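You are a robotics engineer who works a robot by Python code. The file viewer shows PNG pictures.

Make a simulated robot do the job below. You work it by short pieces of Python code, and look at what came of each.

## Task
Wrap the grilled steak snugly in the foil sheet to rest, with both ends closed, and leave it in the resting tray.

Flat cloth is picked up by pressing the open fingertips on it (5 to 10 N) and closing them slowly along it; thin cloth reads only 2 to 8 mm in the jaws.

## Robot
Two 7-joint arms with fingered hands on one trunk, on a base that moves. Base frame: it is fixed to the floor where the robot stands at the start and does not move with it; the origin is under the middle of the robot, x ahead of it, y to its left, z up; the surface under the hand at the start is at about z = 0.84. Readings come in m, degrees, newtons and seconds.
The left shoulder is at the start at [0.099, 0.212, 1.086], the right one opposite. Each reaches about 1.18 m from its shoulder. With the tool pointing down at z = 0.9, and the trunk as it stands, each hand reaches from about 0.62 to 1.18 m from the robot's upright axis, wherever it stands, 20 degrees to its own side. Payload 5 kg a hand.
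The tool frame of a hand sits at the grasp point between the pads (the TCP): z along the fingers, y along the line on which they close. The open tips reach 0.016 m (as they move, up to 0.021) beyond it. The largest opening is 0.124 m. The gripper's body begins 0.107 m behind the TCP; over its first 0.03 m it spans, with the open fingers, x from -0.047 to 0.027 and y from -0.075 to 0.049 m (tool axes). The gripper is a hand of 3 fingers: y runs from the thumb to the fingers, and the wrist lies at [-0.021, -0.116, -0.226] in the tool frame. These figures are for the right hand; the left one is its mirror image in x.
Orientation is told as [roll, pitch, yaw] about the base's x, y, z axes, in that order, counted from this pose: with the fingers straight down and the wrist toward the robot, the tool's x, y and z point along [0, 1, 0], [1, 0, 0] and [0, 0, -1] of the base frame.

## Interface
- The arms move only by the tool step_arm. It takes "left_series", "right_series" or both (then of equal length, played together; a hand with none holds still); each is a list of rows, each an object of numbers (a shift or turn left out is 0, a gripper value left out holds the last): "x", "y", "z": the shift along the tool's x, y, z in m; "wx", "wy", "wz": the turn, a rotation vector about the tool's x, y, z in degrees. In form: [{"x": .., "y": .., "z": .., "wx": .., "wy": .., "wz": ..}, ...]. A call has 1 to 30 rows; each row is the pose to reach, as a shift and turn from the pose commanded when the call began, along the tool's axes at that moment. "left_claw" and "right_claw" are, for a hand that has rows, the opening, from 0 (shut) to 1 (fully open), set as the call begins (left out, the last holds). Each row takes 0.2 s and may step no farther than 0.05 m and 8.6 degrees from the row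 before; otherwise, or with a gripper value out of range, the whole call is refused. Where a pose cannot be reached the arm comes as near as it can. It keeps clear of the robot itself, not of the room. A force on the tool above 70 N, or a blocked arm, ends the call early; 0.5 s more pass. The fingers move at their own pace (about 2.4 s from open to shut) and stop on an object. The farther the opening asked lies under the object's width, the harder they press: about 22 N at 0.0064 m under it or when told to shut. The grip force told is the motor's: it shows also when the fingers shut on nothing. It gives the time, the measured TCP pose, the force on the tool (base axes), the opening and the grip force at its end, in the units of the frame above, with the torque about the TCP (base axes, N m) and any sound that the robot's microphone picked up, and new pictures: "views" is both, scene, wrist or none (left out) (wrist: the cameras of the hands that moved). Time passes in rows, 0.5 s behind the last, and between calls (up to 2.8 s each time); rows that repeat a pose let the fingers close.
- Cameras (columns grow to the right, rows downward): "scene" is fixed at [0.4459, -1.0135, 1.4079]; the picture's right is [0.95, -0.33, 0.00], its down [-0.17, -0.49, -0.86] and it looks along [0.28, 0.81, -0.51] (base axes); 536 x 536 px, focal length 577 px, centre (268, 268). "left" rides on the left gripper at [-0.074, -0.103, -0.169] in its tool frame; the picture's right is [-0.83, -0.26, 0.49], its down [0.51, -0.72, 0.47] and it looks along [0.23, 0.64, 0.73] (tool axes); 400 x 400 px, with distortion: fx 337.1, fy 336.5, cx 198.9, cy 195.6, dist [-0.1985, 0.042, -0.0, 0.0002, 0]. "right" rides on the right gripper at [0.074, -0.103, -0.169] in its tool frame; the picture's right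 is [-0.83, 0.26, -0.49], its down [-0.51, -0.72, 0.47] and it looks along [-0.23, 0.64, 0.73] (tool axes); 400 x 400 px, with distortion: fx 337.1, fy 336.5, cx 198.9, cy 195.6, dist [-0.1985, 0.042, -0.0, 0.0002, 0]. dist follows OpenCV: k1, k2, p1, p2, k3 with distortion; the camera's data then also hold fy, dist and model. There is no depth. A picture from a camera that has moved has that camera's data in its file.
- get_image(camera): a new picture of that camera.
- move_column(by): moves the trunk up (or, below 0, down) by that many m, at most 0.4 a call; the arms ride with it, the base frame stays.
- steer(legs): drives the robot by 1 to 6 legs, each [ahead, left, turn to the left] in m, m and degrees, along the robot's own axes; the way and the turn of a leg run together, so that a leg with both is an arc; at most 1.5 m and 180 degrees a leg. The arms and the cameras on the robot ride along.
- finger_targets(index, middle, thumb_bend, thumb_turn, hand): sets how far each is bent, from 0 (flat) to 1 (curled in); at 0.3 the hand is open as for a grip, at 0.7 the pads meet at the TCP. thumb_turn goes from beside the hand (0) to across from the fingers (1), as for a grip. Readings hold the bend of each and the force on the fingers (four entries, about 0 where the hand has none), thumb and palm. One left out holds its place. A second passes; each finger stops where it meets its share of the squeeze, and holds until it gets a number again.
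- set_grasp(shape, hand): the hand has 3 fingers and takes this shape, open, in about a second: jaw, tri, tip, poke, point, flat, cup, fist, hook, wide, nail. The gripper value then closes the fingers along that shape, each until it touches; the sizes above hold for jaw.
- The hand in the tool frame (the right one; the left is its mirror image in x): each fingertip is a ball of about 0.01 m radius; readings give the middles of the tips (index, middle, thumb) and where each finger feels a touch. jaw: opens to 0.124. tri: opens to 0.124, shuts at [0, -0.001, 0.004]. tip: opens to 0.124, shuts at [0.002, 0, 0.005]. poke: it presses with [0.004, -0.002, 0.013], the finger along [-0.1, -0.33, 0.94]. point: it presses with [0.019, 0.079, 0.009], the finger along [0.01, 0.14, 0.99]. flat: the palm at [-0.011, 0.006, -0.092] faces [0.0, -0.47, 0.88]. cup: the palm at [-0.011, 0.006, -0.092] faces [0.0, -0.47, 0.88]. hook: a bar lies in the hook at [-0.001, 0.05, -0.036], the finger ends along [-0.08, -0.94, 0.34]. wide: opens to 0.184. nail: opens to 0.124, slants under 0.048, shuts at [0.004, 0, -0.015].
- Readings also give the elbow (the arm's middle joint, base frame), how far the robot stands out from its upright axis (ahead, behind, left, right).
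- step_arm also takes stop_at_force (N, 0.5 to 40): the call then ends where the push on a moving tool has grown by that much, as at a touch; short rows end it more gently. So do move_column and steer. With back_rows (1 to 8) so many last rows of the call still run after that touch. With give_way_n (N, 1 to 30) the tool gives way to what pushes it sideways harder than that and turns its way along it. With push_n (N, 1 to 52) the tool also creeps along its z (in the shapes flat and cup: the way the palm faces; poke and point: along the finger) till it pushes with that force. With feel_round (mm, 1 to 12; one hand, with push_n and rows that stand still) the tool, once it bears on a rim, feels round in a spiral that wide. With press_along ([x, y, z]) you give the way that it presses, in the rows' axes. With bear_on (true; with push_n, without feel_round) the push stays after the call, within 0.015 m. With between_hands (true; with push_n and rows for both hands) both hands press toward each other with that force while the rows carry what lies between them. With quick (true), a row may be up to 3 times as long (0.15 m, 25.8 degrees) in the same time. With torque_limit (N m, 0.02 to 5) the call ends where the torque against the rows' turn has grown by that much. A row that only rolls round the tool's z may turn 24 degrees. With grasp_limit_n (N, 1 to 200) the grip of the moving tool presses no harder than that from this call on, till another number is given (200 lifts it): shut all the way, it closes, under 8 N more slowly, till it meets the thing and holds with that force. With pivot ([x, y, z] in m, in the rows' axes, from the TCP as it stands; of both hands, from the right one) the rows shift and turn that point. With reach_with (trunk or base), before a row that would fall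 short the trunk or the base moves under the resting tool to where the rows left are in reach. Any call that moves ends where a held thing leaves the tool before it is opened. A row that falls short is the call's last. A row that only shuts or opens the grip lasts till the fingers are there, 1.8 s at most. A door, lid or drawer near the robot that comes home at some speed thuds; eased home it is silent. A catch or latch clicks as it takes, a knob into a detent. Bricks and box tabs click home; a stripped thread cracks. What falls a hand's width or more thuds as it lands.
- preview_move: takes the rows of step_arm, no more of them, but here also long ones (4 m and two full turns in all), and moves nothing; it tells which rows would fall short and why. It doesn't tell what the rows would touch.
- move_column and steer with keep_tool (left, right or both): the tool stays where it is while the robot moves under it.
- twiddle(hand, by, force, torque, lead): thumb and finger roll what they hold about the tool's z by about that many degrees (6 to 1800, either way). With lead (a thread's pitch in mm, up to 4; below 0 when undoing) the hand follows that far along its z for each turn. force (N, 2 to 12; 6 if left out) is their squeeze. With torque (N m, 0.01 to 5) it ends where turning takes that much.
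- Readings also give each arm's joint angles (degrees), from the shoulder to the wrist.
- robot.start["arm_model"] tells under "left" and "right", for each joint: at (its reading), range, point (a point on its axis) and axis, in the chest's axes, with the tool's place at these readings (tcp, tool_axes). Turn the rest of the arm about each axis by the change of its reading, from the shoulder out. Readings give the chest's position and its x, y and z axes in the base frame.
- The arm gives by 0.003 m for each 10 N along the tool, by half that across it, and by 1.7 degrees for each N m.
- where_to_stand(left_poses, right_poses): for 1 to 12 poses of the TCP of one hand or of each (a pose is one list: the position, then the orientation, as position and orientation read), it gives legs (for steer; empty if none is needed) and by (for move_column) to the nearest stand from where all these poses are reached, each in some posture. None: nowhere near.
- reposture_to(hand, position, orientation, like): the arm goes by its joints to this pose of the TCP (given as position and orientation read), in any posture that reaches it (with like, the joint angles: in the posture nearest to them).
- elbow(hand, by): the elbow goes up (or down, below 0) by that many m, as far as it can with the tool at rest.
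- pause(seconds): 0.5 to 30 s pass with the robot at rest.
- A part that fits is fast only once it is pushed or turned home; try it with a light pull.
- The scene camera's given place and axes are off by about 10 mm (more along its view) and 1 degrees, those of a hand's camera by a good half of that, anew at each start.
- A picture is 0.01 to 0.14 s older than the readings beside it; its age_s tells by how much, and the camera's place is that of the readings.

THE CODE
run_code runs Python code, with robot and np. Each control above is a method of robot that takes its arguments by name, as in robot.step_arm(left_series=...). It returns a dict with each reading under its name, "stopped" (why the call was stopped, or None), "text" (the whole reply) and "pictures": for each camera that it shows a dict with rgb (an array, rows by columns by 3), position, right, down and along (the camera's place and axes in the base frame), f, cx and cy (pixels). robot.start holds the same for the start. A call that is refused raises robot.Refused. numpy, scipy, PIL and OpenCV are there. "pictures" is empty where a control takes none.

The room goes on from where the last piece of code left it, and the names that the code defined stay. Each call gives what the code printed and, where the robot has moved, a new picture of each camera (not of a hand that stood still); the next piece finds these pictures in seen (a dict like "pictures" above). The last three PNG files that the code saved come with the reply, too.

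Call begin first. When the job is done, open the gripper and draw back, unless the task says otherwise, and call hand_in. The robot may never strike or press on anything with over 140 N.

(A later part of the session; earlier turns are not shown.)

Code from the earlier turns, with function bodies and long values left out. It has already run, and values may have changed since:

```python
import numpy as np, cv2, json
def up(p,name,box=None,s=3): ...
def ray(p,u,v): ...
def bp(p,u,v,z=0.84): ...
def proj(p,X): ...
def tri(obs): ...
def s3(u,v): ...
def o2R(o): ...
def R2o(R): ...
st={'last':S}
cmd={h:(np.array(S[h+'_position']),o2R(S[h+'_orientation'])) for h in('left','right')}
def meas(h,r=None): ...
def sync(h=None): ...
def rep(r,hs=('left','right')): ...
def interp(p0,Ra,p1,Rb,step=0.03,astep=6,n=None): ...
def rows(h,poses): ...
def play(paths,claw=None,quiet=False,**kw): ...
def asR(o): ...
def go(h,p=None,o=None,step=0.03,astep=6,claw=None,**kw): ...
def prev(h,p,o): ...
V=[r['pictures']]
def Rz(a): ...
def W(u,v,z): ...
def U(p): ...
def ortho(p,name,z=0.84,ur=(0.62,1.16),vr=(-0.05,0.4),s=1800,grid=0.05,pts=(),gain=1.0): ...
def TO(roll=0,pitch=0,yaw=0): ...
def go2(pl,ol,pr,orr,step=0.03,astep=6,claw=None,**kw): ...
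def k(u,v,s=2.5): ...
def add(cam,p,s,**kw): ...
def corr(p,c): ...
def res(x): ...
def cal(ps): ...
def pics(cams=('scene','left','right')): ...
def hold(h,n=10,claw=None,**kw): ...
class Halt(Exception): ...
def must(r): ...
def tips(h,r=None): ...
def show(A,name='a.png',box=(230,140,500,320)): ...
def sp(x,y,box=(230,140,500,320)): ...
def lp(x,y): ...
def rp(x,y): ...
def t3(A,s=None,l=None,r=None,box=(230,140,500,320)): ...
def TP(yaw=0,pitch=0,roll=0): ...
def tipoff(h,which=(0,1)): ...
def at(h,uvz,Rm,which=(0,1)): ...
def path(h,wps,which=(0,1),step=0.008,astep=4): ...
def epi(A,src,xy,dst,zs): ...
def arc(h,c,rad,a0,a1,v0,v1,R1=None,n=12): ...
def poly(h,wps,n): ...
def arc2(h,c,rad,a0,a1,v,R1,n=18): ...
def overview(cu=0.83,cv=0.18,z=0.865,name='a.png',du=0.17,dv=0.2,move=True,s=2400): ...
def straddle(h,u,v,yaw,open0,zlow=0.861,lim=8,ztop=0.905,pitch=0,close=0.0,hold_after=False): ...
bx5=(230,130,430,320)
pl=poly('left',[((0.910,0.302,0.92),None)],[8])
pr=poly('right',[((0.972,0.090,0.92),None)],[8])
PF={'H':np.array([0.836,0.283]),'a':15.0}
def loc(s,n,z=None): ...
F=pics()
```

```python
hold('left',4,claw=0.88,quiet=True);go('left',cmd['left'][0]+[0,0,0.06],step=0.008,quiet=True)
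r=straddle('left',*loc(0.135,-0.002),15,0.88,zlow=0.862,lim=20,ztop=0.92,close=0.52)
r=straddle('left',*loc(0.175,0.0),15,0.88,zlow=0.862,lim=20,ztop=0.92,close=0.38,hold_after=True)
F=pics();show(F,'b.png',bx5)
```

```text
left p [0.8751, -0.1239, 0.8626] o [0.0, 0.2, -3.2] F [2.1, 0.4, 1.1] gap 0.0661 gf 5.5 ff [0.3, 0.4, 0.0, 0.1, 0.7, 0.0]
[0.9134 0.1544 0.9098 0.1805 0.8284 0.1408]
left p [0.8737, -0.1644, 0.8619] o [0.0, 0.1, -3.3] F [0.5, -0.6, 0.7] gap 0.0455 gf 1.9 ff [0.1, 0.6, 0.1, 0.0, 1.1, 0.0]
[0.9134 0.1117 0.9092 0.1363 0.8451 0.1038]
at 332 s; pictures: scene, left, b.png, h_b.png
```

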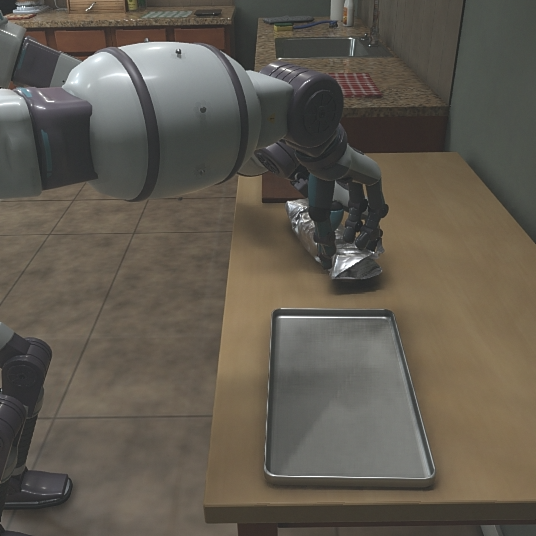

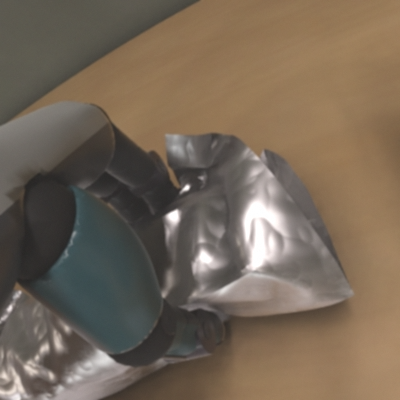

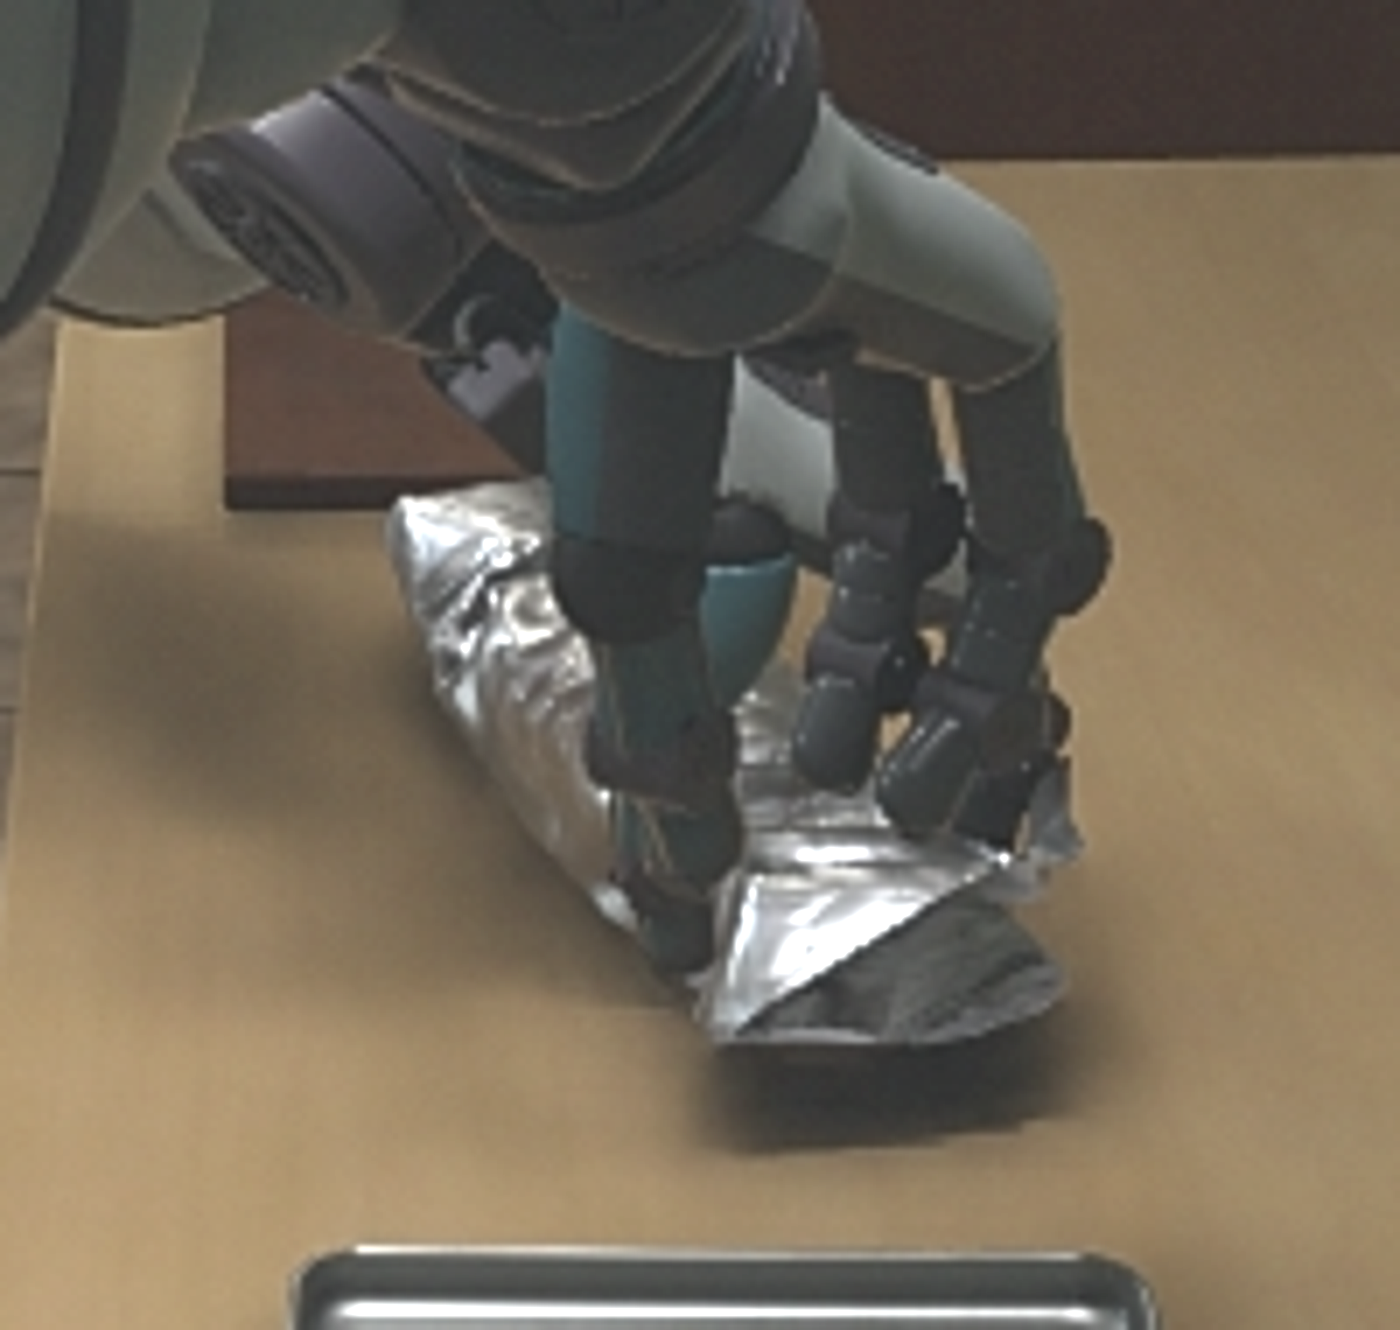

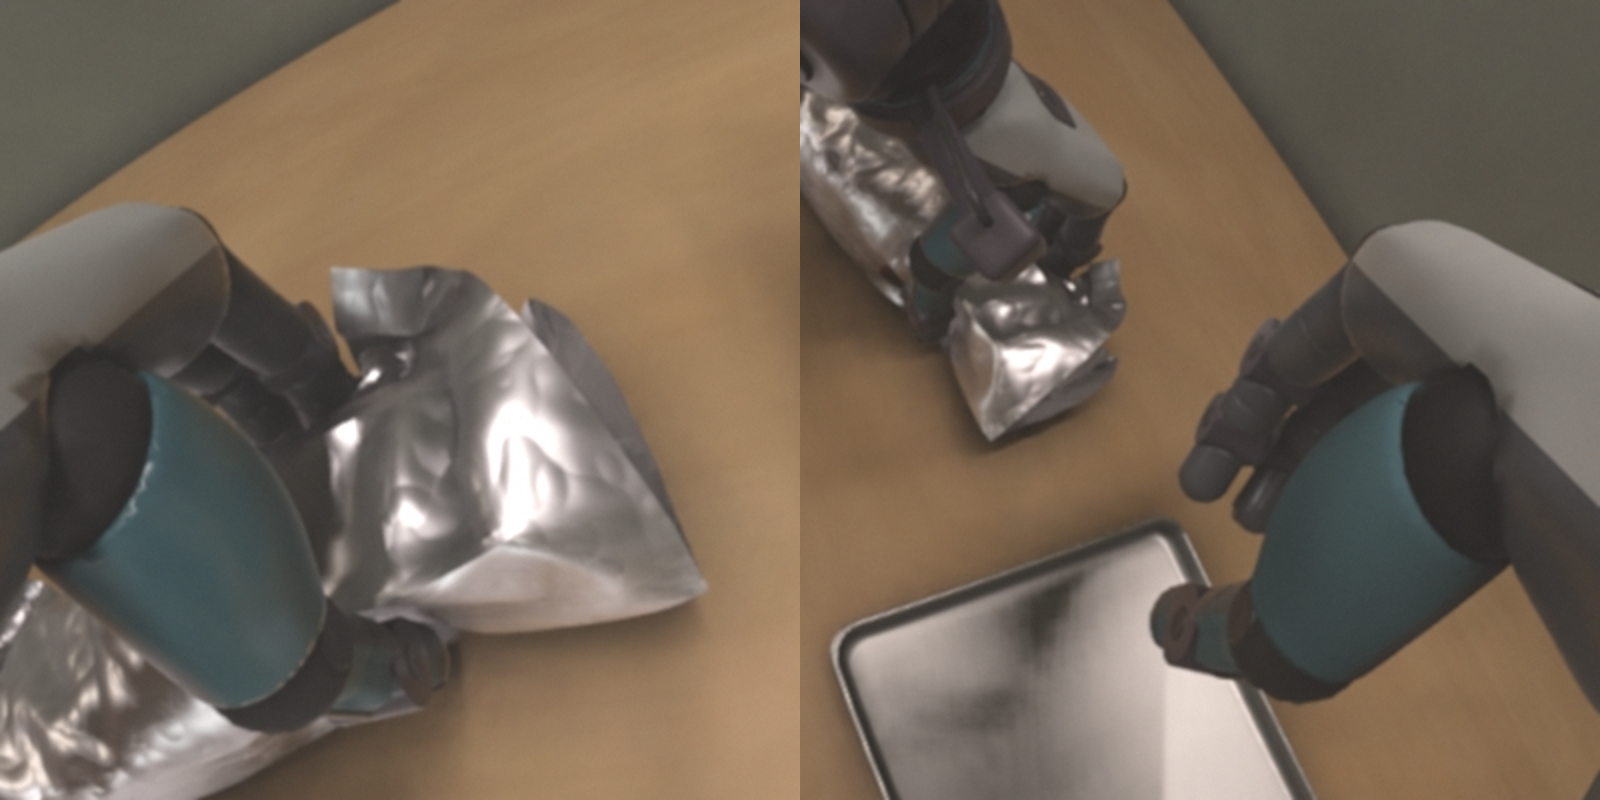

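```python
hold('left',5,claw=0.70,quiet=True);go('left',cmd['left'][0]+[0,0,0.06],step=0.008,quiet=True)
r=must(go2(W(0.85,0.20,0.97),TP(5,10),W(0.86,-0.09,0.93),TP(75,-10),claw={'right':0.45}))
print(r['right_elbow'],r['right_joint angles'])
F=pics();show(F,'b.png',bx5)
```

```text
left p [0.8697, -0.0713, 0.9699] o [-0.2, 9.9, -13.2] F [0.7, 1.0, -0.4] gap 0.0879 gf 0.0 ff [0.1, 0.0, 0.1, 0.0, 0.0, 0.0]
right p [0.7905, -0.3523, 0.9319] o [-0.1, -10.0, 57.3] F [0.1, 0.1, 0.3] gap 0.0542 gf 0.0 ff [0.0, 0.0, 0.0, 0.1, 0.1, 0.0]
[0.2825, -0.4967, 1.1813] [107.4, 54.0, -86.0, 76.6, 127.5, -58.9, -66.5]
at 339 s; pictures: scene, right, left, b.png, h_b.png
```

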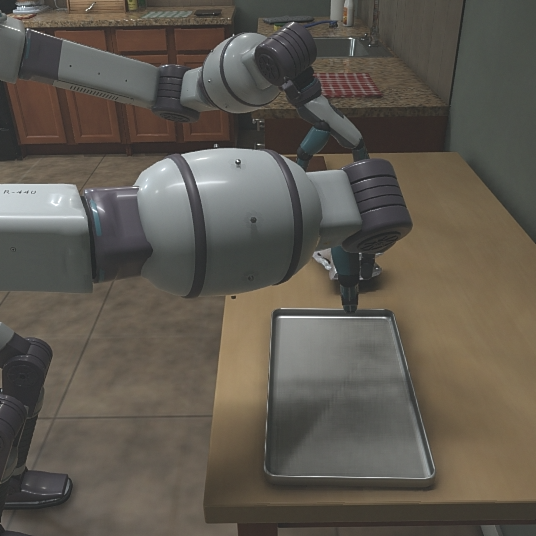

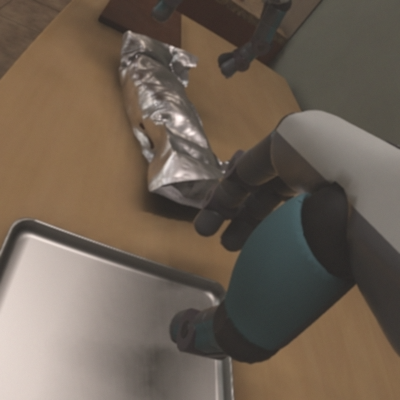

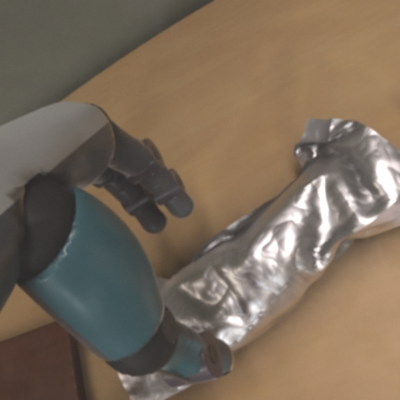

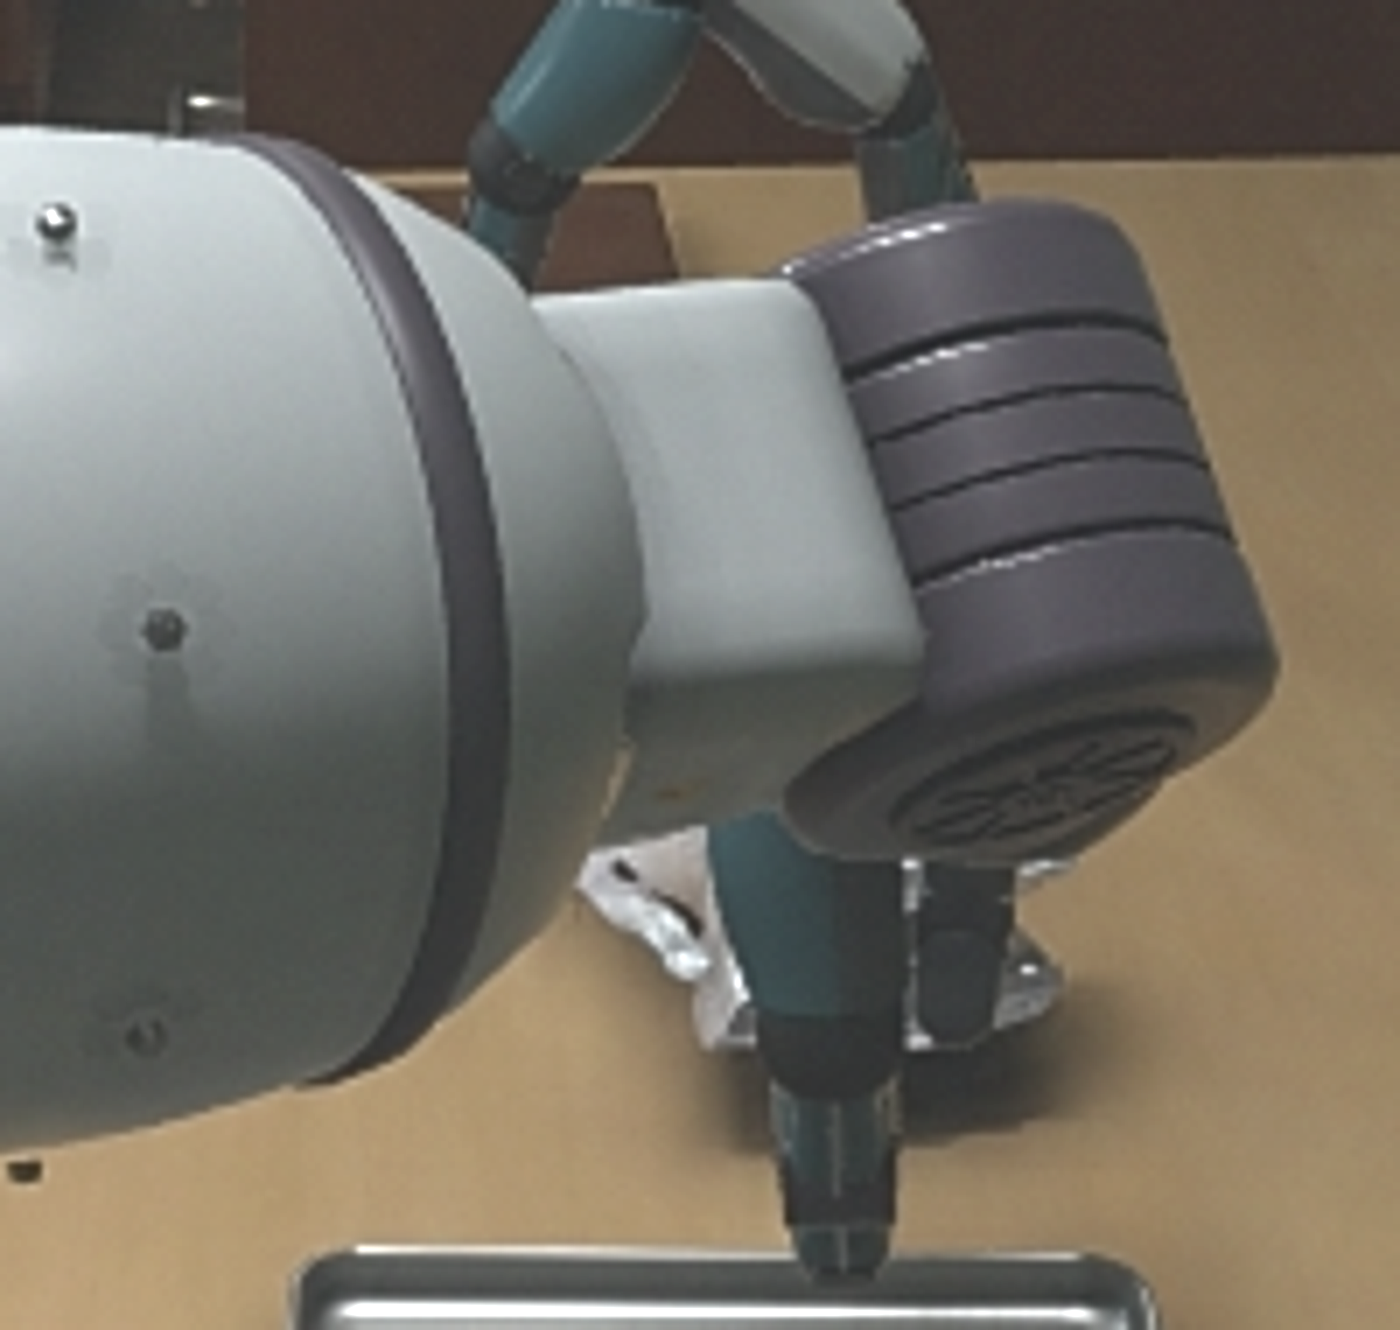

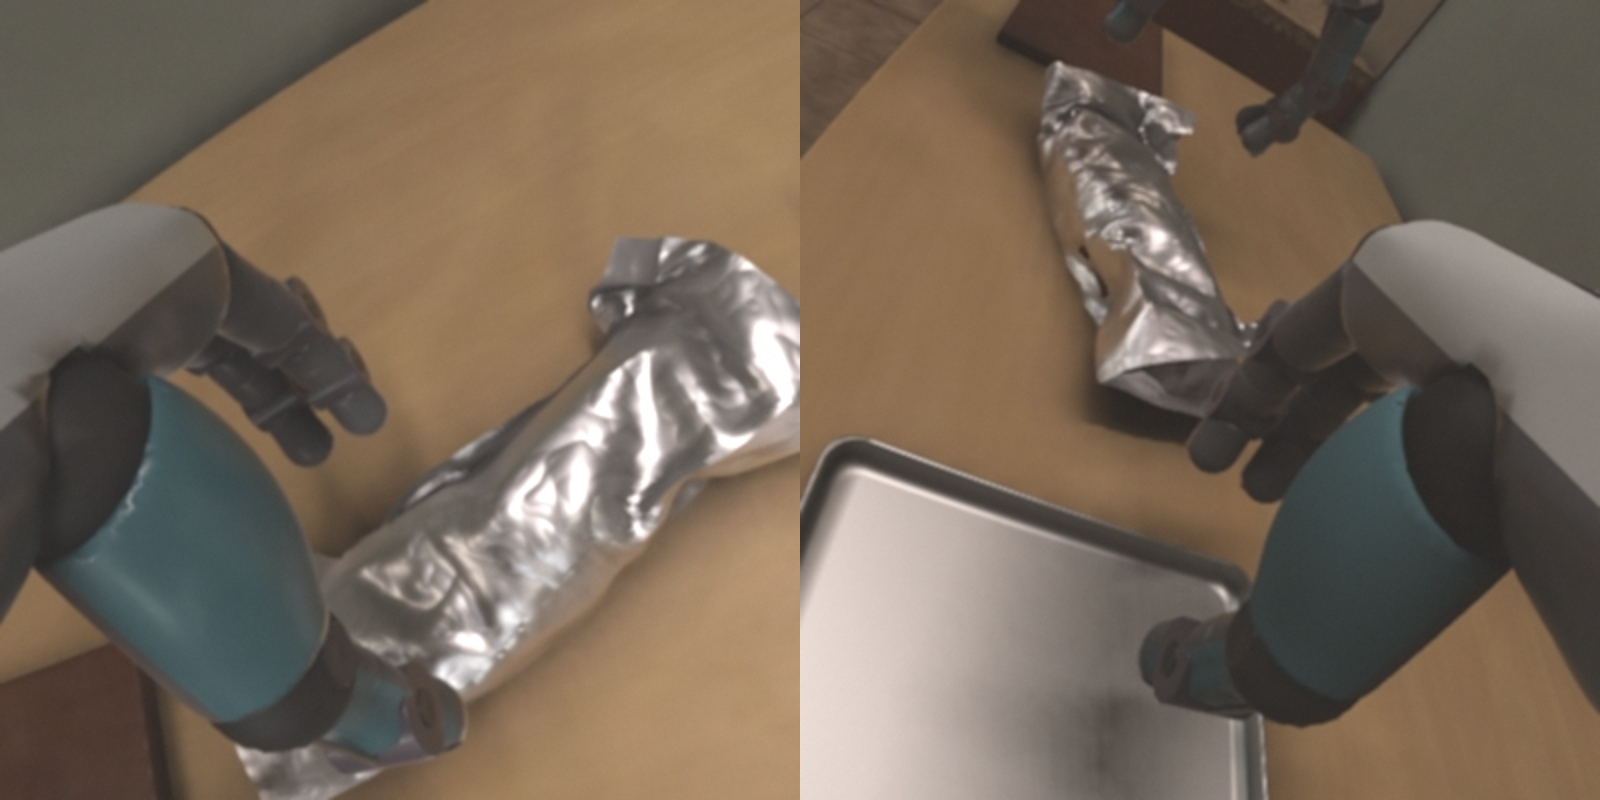

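```python
up(F['right'],'c.png',(100,20,240,220),6)
r=must(go('right',W(0.80,-0.06,1.0),TP(20,5),quiet=True))
F=overview(0.88,0.18,z=0.862,du=0.12)
show(F,'b.png',bx5)
import os; os.utime('c.png'); up(V[0]['left'],'tmp.jpg')
```

```text
at 344 s; pictures: scene, right, left, b.png, c.png, h_b.png
```

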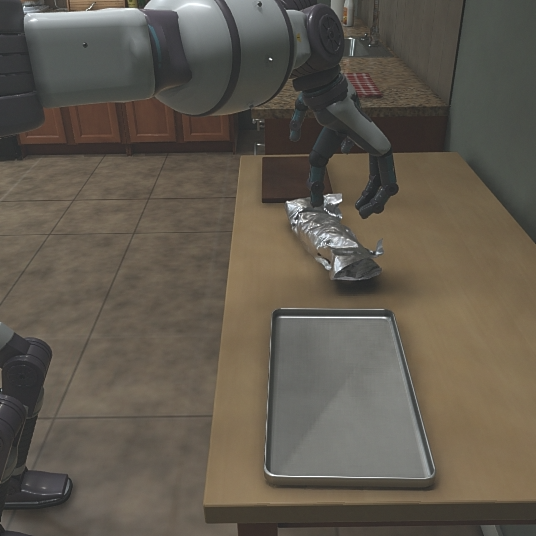

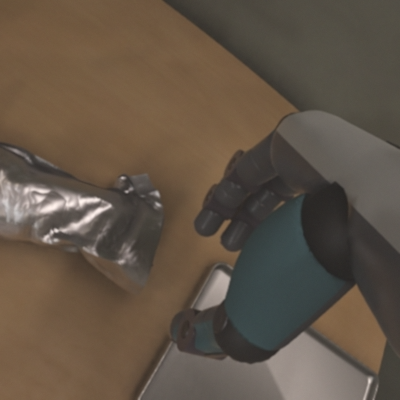

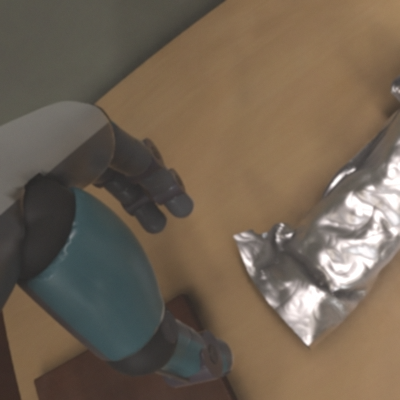

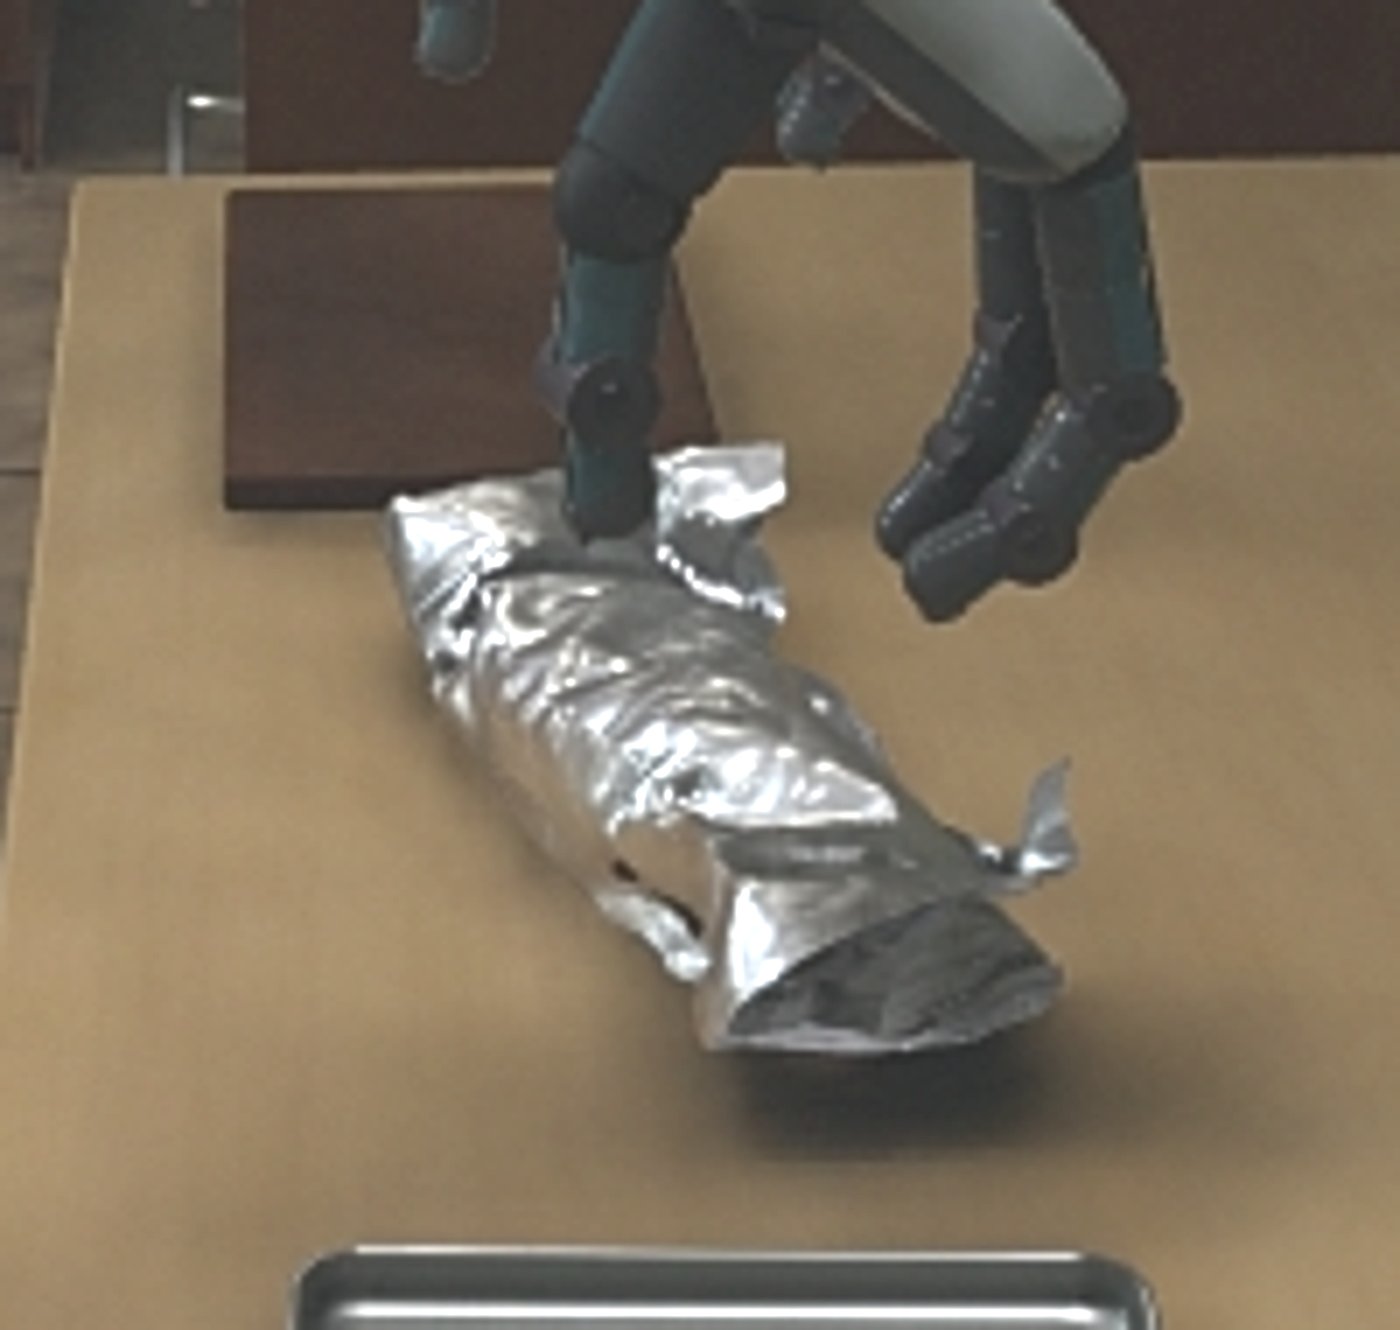

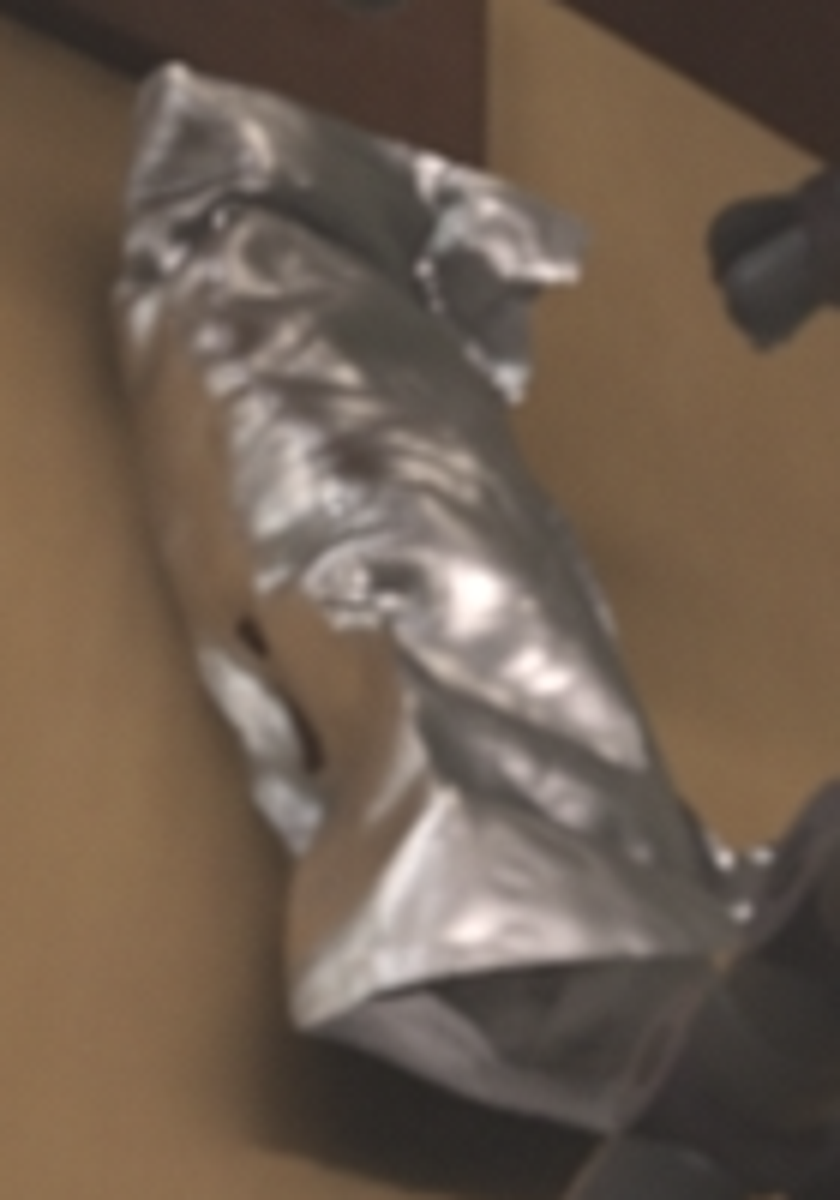

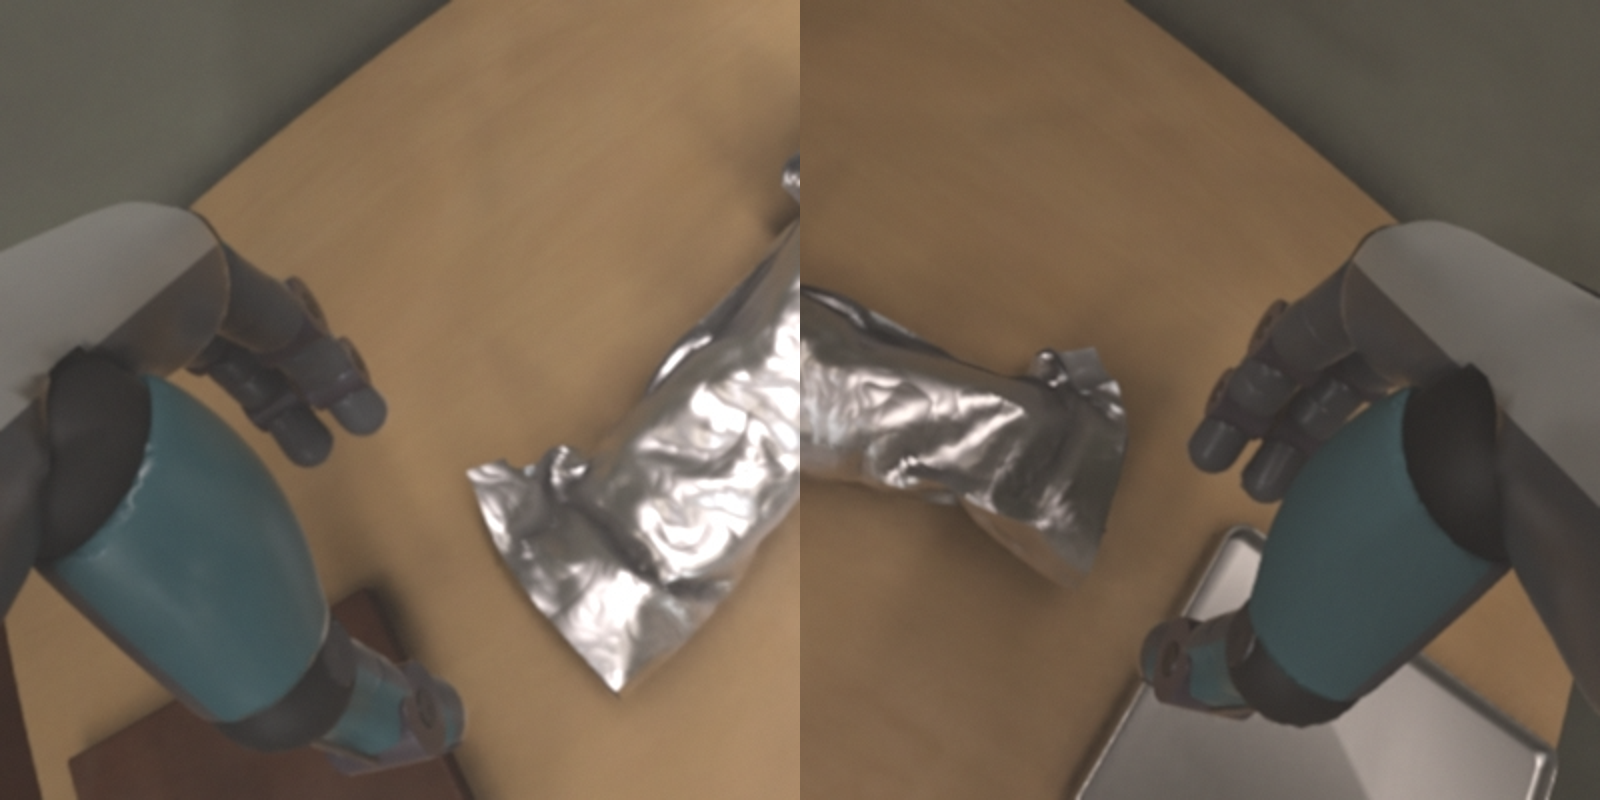

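View /workdir/runs/start0/a.png

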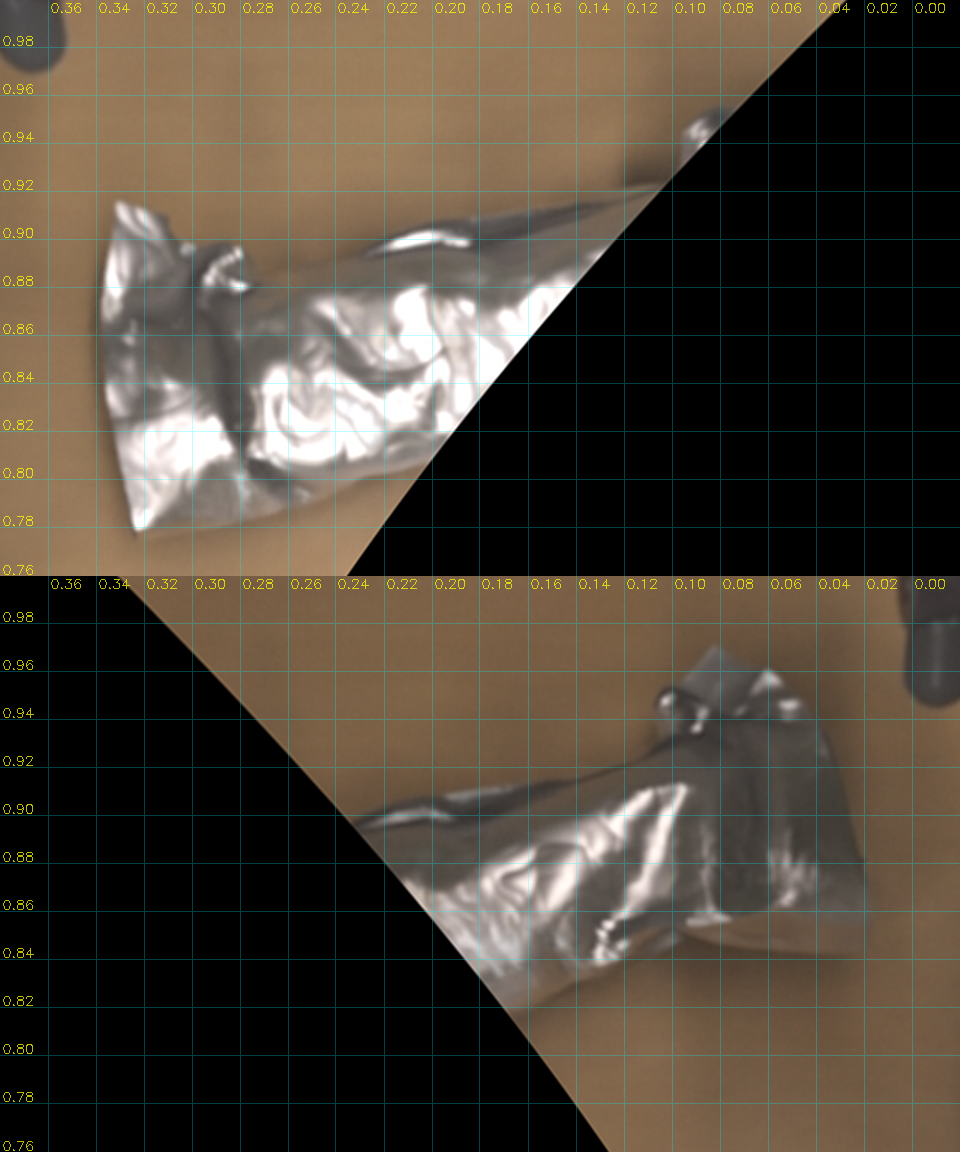

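```python
must(go('right',W(0.74,-0.14,1.03),TP(10,0),quiet=True))
r=straddle('left',*loc(0.072,-0.002),15,0.88,zlow=0.861,lim=25,ztop=0.915,hold_after=True)
r=hold('left',4)
r=go('left',cmd['left'][0]+[0,0,0.012],step=0.003)
r=hold('left',5);print(r['left_mean force'])
F=pics();show(F,'b.png',bx5)
```

```text
left p [0.8759, -0.0603, 0.861] o [0.0, 0.0, -3.0] F [0.1, -0.5, -0.3] gap 0.0823 gf 22.1 ff [1.7, 0.3, 0.0, 0.0, 2.6, 0.0]
[0.8992 0.2171 0.8949 0.2412 0.8004 0.2003]
left p [0.8761, -0.0604, 0.8612] o [0.0, 0.0, -3.0] F [0.5, -0.4, -0.6] gap 0.0823 gf 21.7 ff [1.7, 0.4, 0.0, 0.0, 2.3, 0.0]
left p [0.8759, -0.0602, 0.873] o [0.0, 0.0, -3.0] F [-0.9, 0.1, -3.6] gap 0.0823 gf 22.1 ff [0.5, 0.3, 0.0, 0.1, 2.6, 0.0]
left p [0.8759, -0.0603, 0.8731] o [-0.1, 0.0, -3.0] F [0.5, -0.9, -1.7] gap 0.0824 gf 21.8 ff [0.5, 0.3, 0.0, 0.0, 2.4, 0.0]
[0.06, 0.07, -2.89]
at 360 s; pictures: scene, right, left, b.png, h_b.png
```

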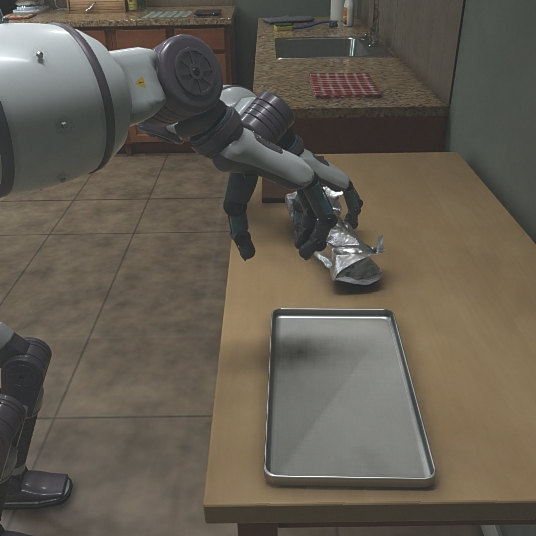

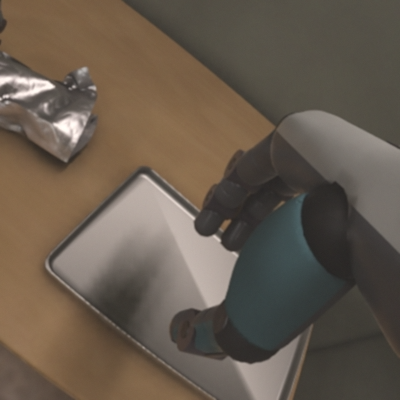

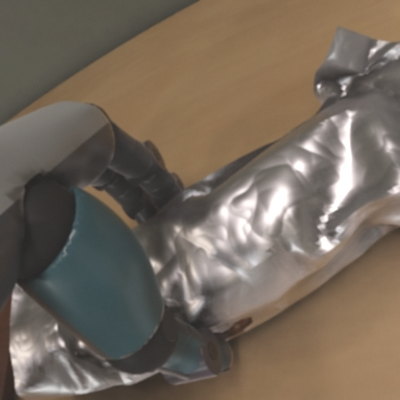

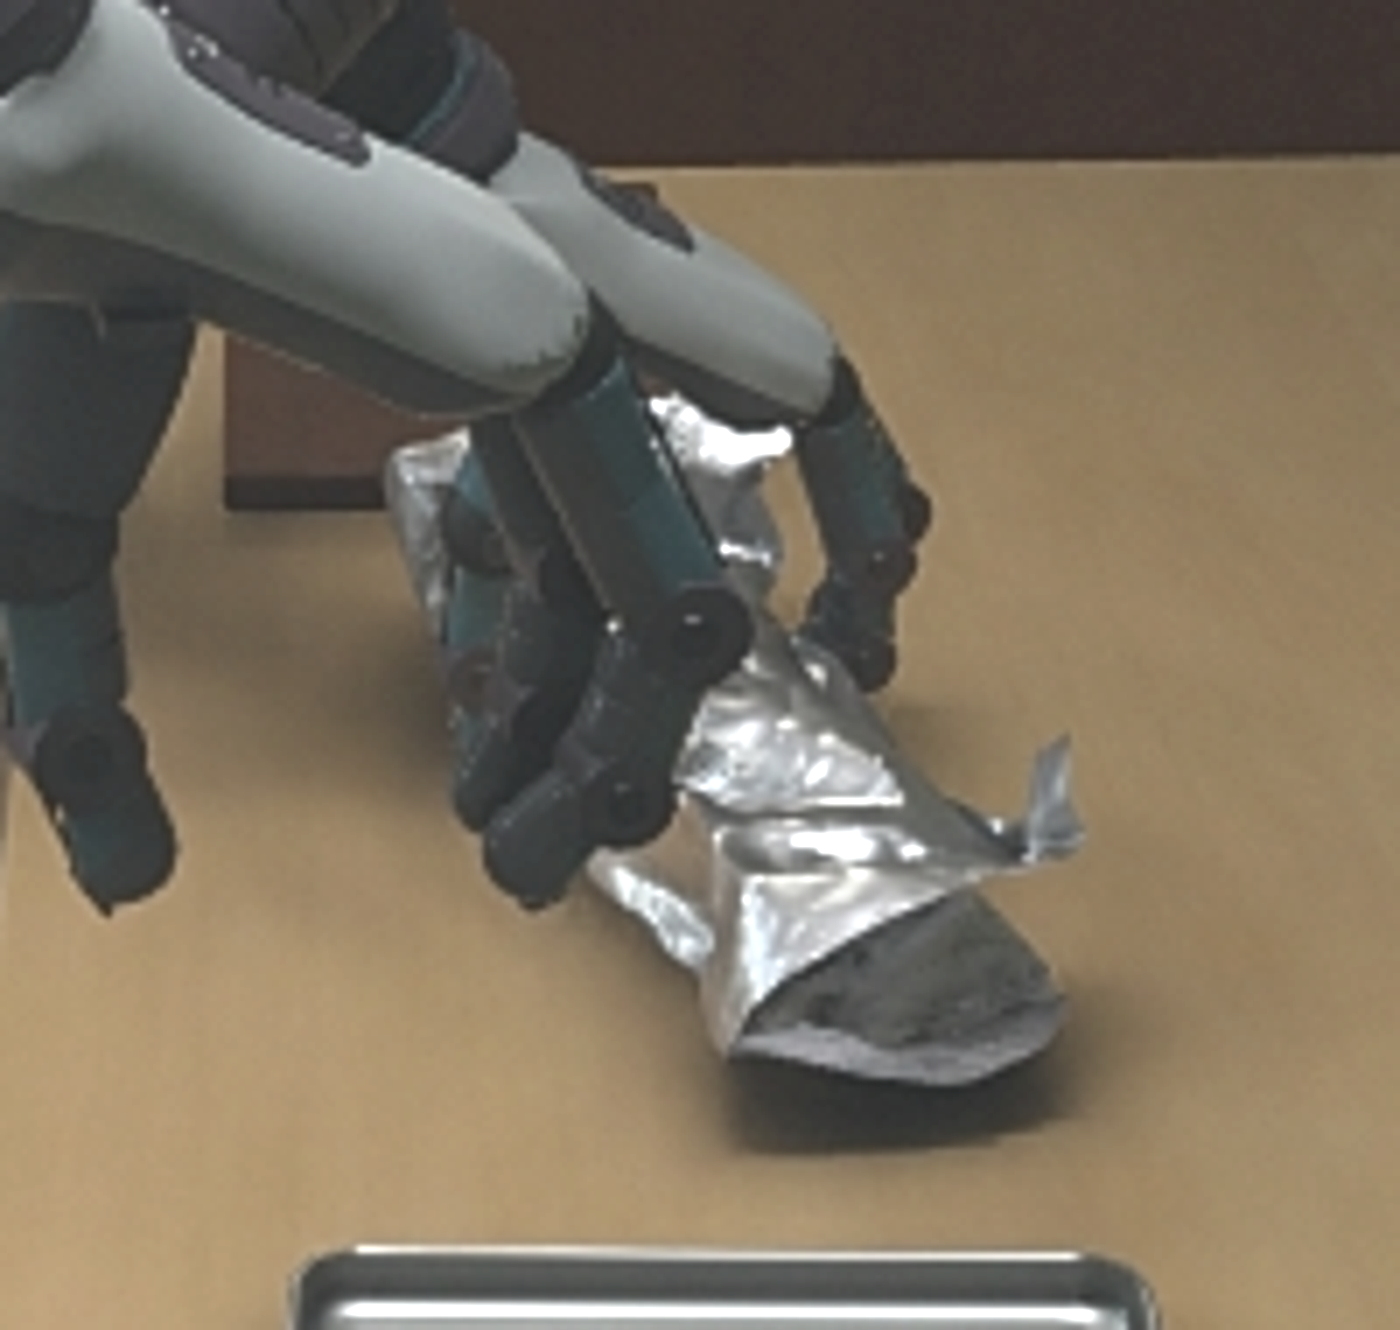

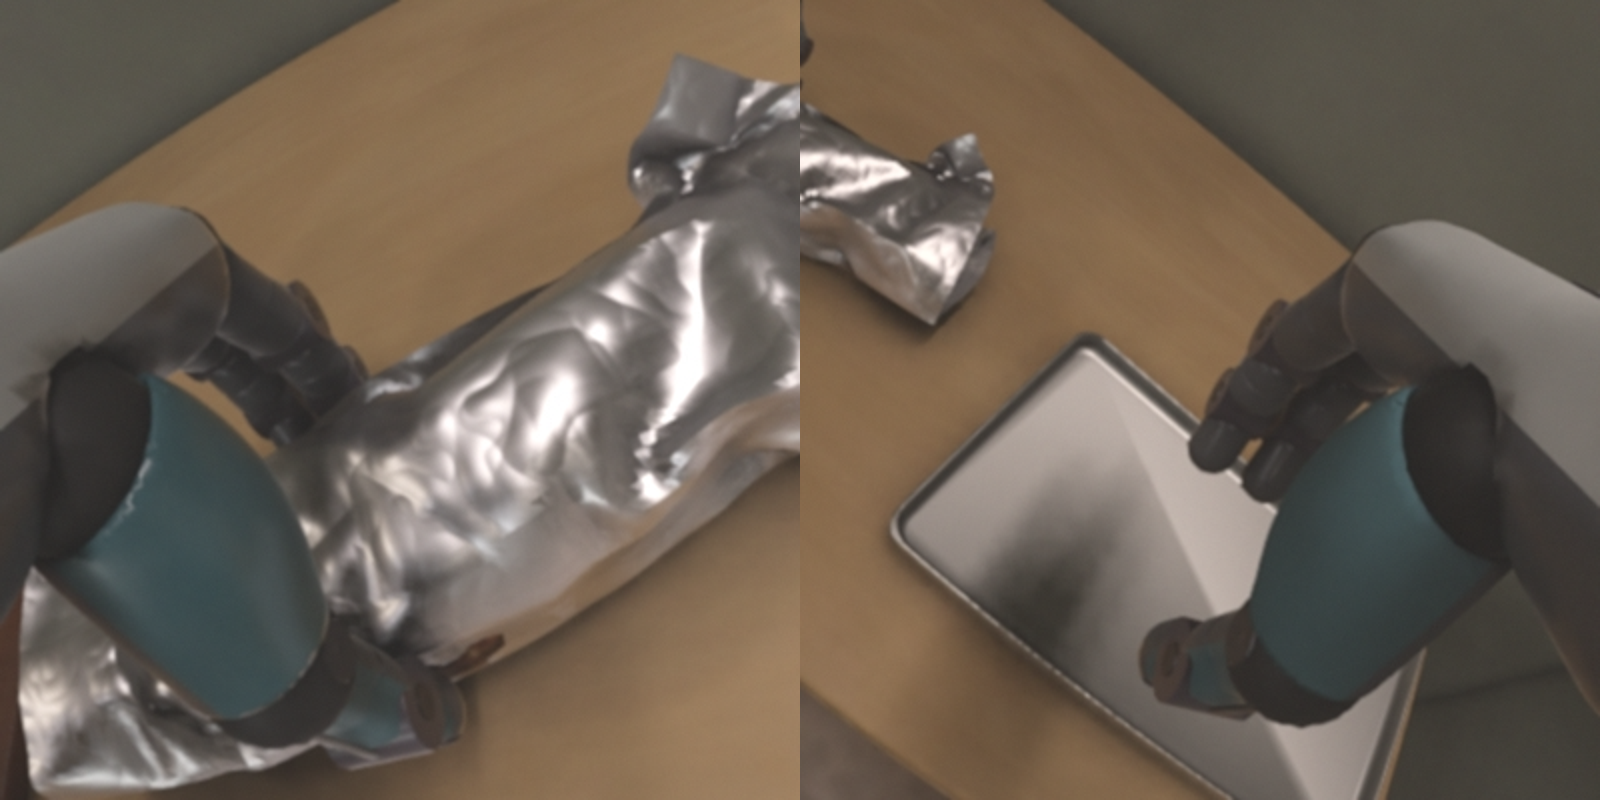

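```python
def camclear(h,r=None):
    r=r or st['last'];p,Rm=meas(h,r);sx=1 if h=='right' else -1
    w=p+Rm@[-0.021*sx,-0.116,-0.226];c=p+Rm@[0.074*sx,-0.103,-0.169];e=np.array(r[h+'_elbow'])
    d=(e-w)/np.linalg.norm(e-w);t=(c-w)@d
    return 'cam along %.3f off %.3f | wrist %s elbow %s'%(t,np.linalg.norm(c-w-t*d),U(w),U(e))
r=must(go('left',cmd['left'][0]-[0,0,0.007],step=0.003,quiet=True))
r=robot.steer(legs=[[-0.13,0,0]],keep_tool='left');rep(r);sync()
print(prev('left',W(0.805,0.20,0.866),TP(-90,0)))
r=must(go('left',W(0.835,0.21,0.866),TP(-35,0),astep=2.5));print(camclear('left'))
r=must(go('left',W(0.805,0.20,0.866),TP(-90,0),astep=2.5));print(camclear('left'),r['left_joint angles'])
r=go('left',W(0.805,0.20,0.8605),step=0.002)
F=pics();bx6=(170,150,400,320);show(F,'b.png',bx6)
```

```text
left p [0.8714, -0.0632, 0.8672] o [-0.3, -0.1, -3.3] F [1.0, 1.3, -0.7] gap 0.0798 gf 22.1 ff [0.6, 0.4, 0.0, 0.0, 2.9, 0.0]
right p [0.5339, -0.326, 1.0323] o [0.1, 0.1, -7.9] F [-0.4, -0.6, 0.5] gap 0.0544 gf 0.1 ff [0.1, 0.0, 0.0, 0.1, 0.0, 0.0]
every row is in reach
left fingertips at the last pose, as now bent (base frame): [[0.808, -0.1, 0.861], [0.83, -0.11, 0.861], [0.846, -0.009, 0.862]]
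left p [0.8623, -0.058, 0.8666] o [-0.2, -0.1, -52.7] F [1.5, 0.7, 1.0] gap 0.0797 gf 22.4 ff [0.6, 0.3, 0.0, 0.0, 2.9, 0.0]
cam along -0.010 off 0.111 | wrist [0.7547 0.2955 1.0923] elbow [0.3944 0.554  1.0534]
left p [0.83, -0.058, 0.8676] o [-0.2, -0.1, -107.9] F [1.6, -0.4, 2.8] gap 0.0798 gf 22.0 ff [0.8, 0.4, 0.1, 0.0, 2.7, 0.0]
cam along 0.084 off 0.074 | wrist [0.8289 0.3178 1.0933] elbow [0.423  0.4985 1.0764] [95.1, 14.6, -58.3, 49.6, 90.5, -77.3, -65.0]
left p [0.8289, -0.0581, 0.8663] o [0.0, -0.4, -108.0] F [1.3, 0.4, 9.5] gap 0.0797 gf 22.6 ff [0.7, 0.4, 0.1, 0.0, 3.1, 0.1]
at 374 s; pictures: scene, right, left, b.png, h_b.png
```

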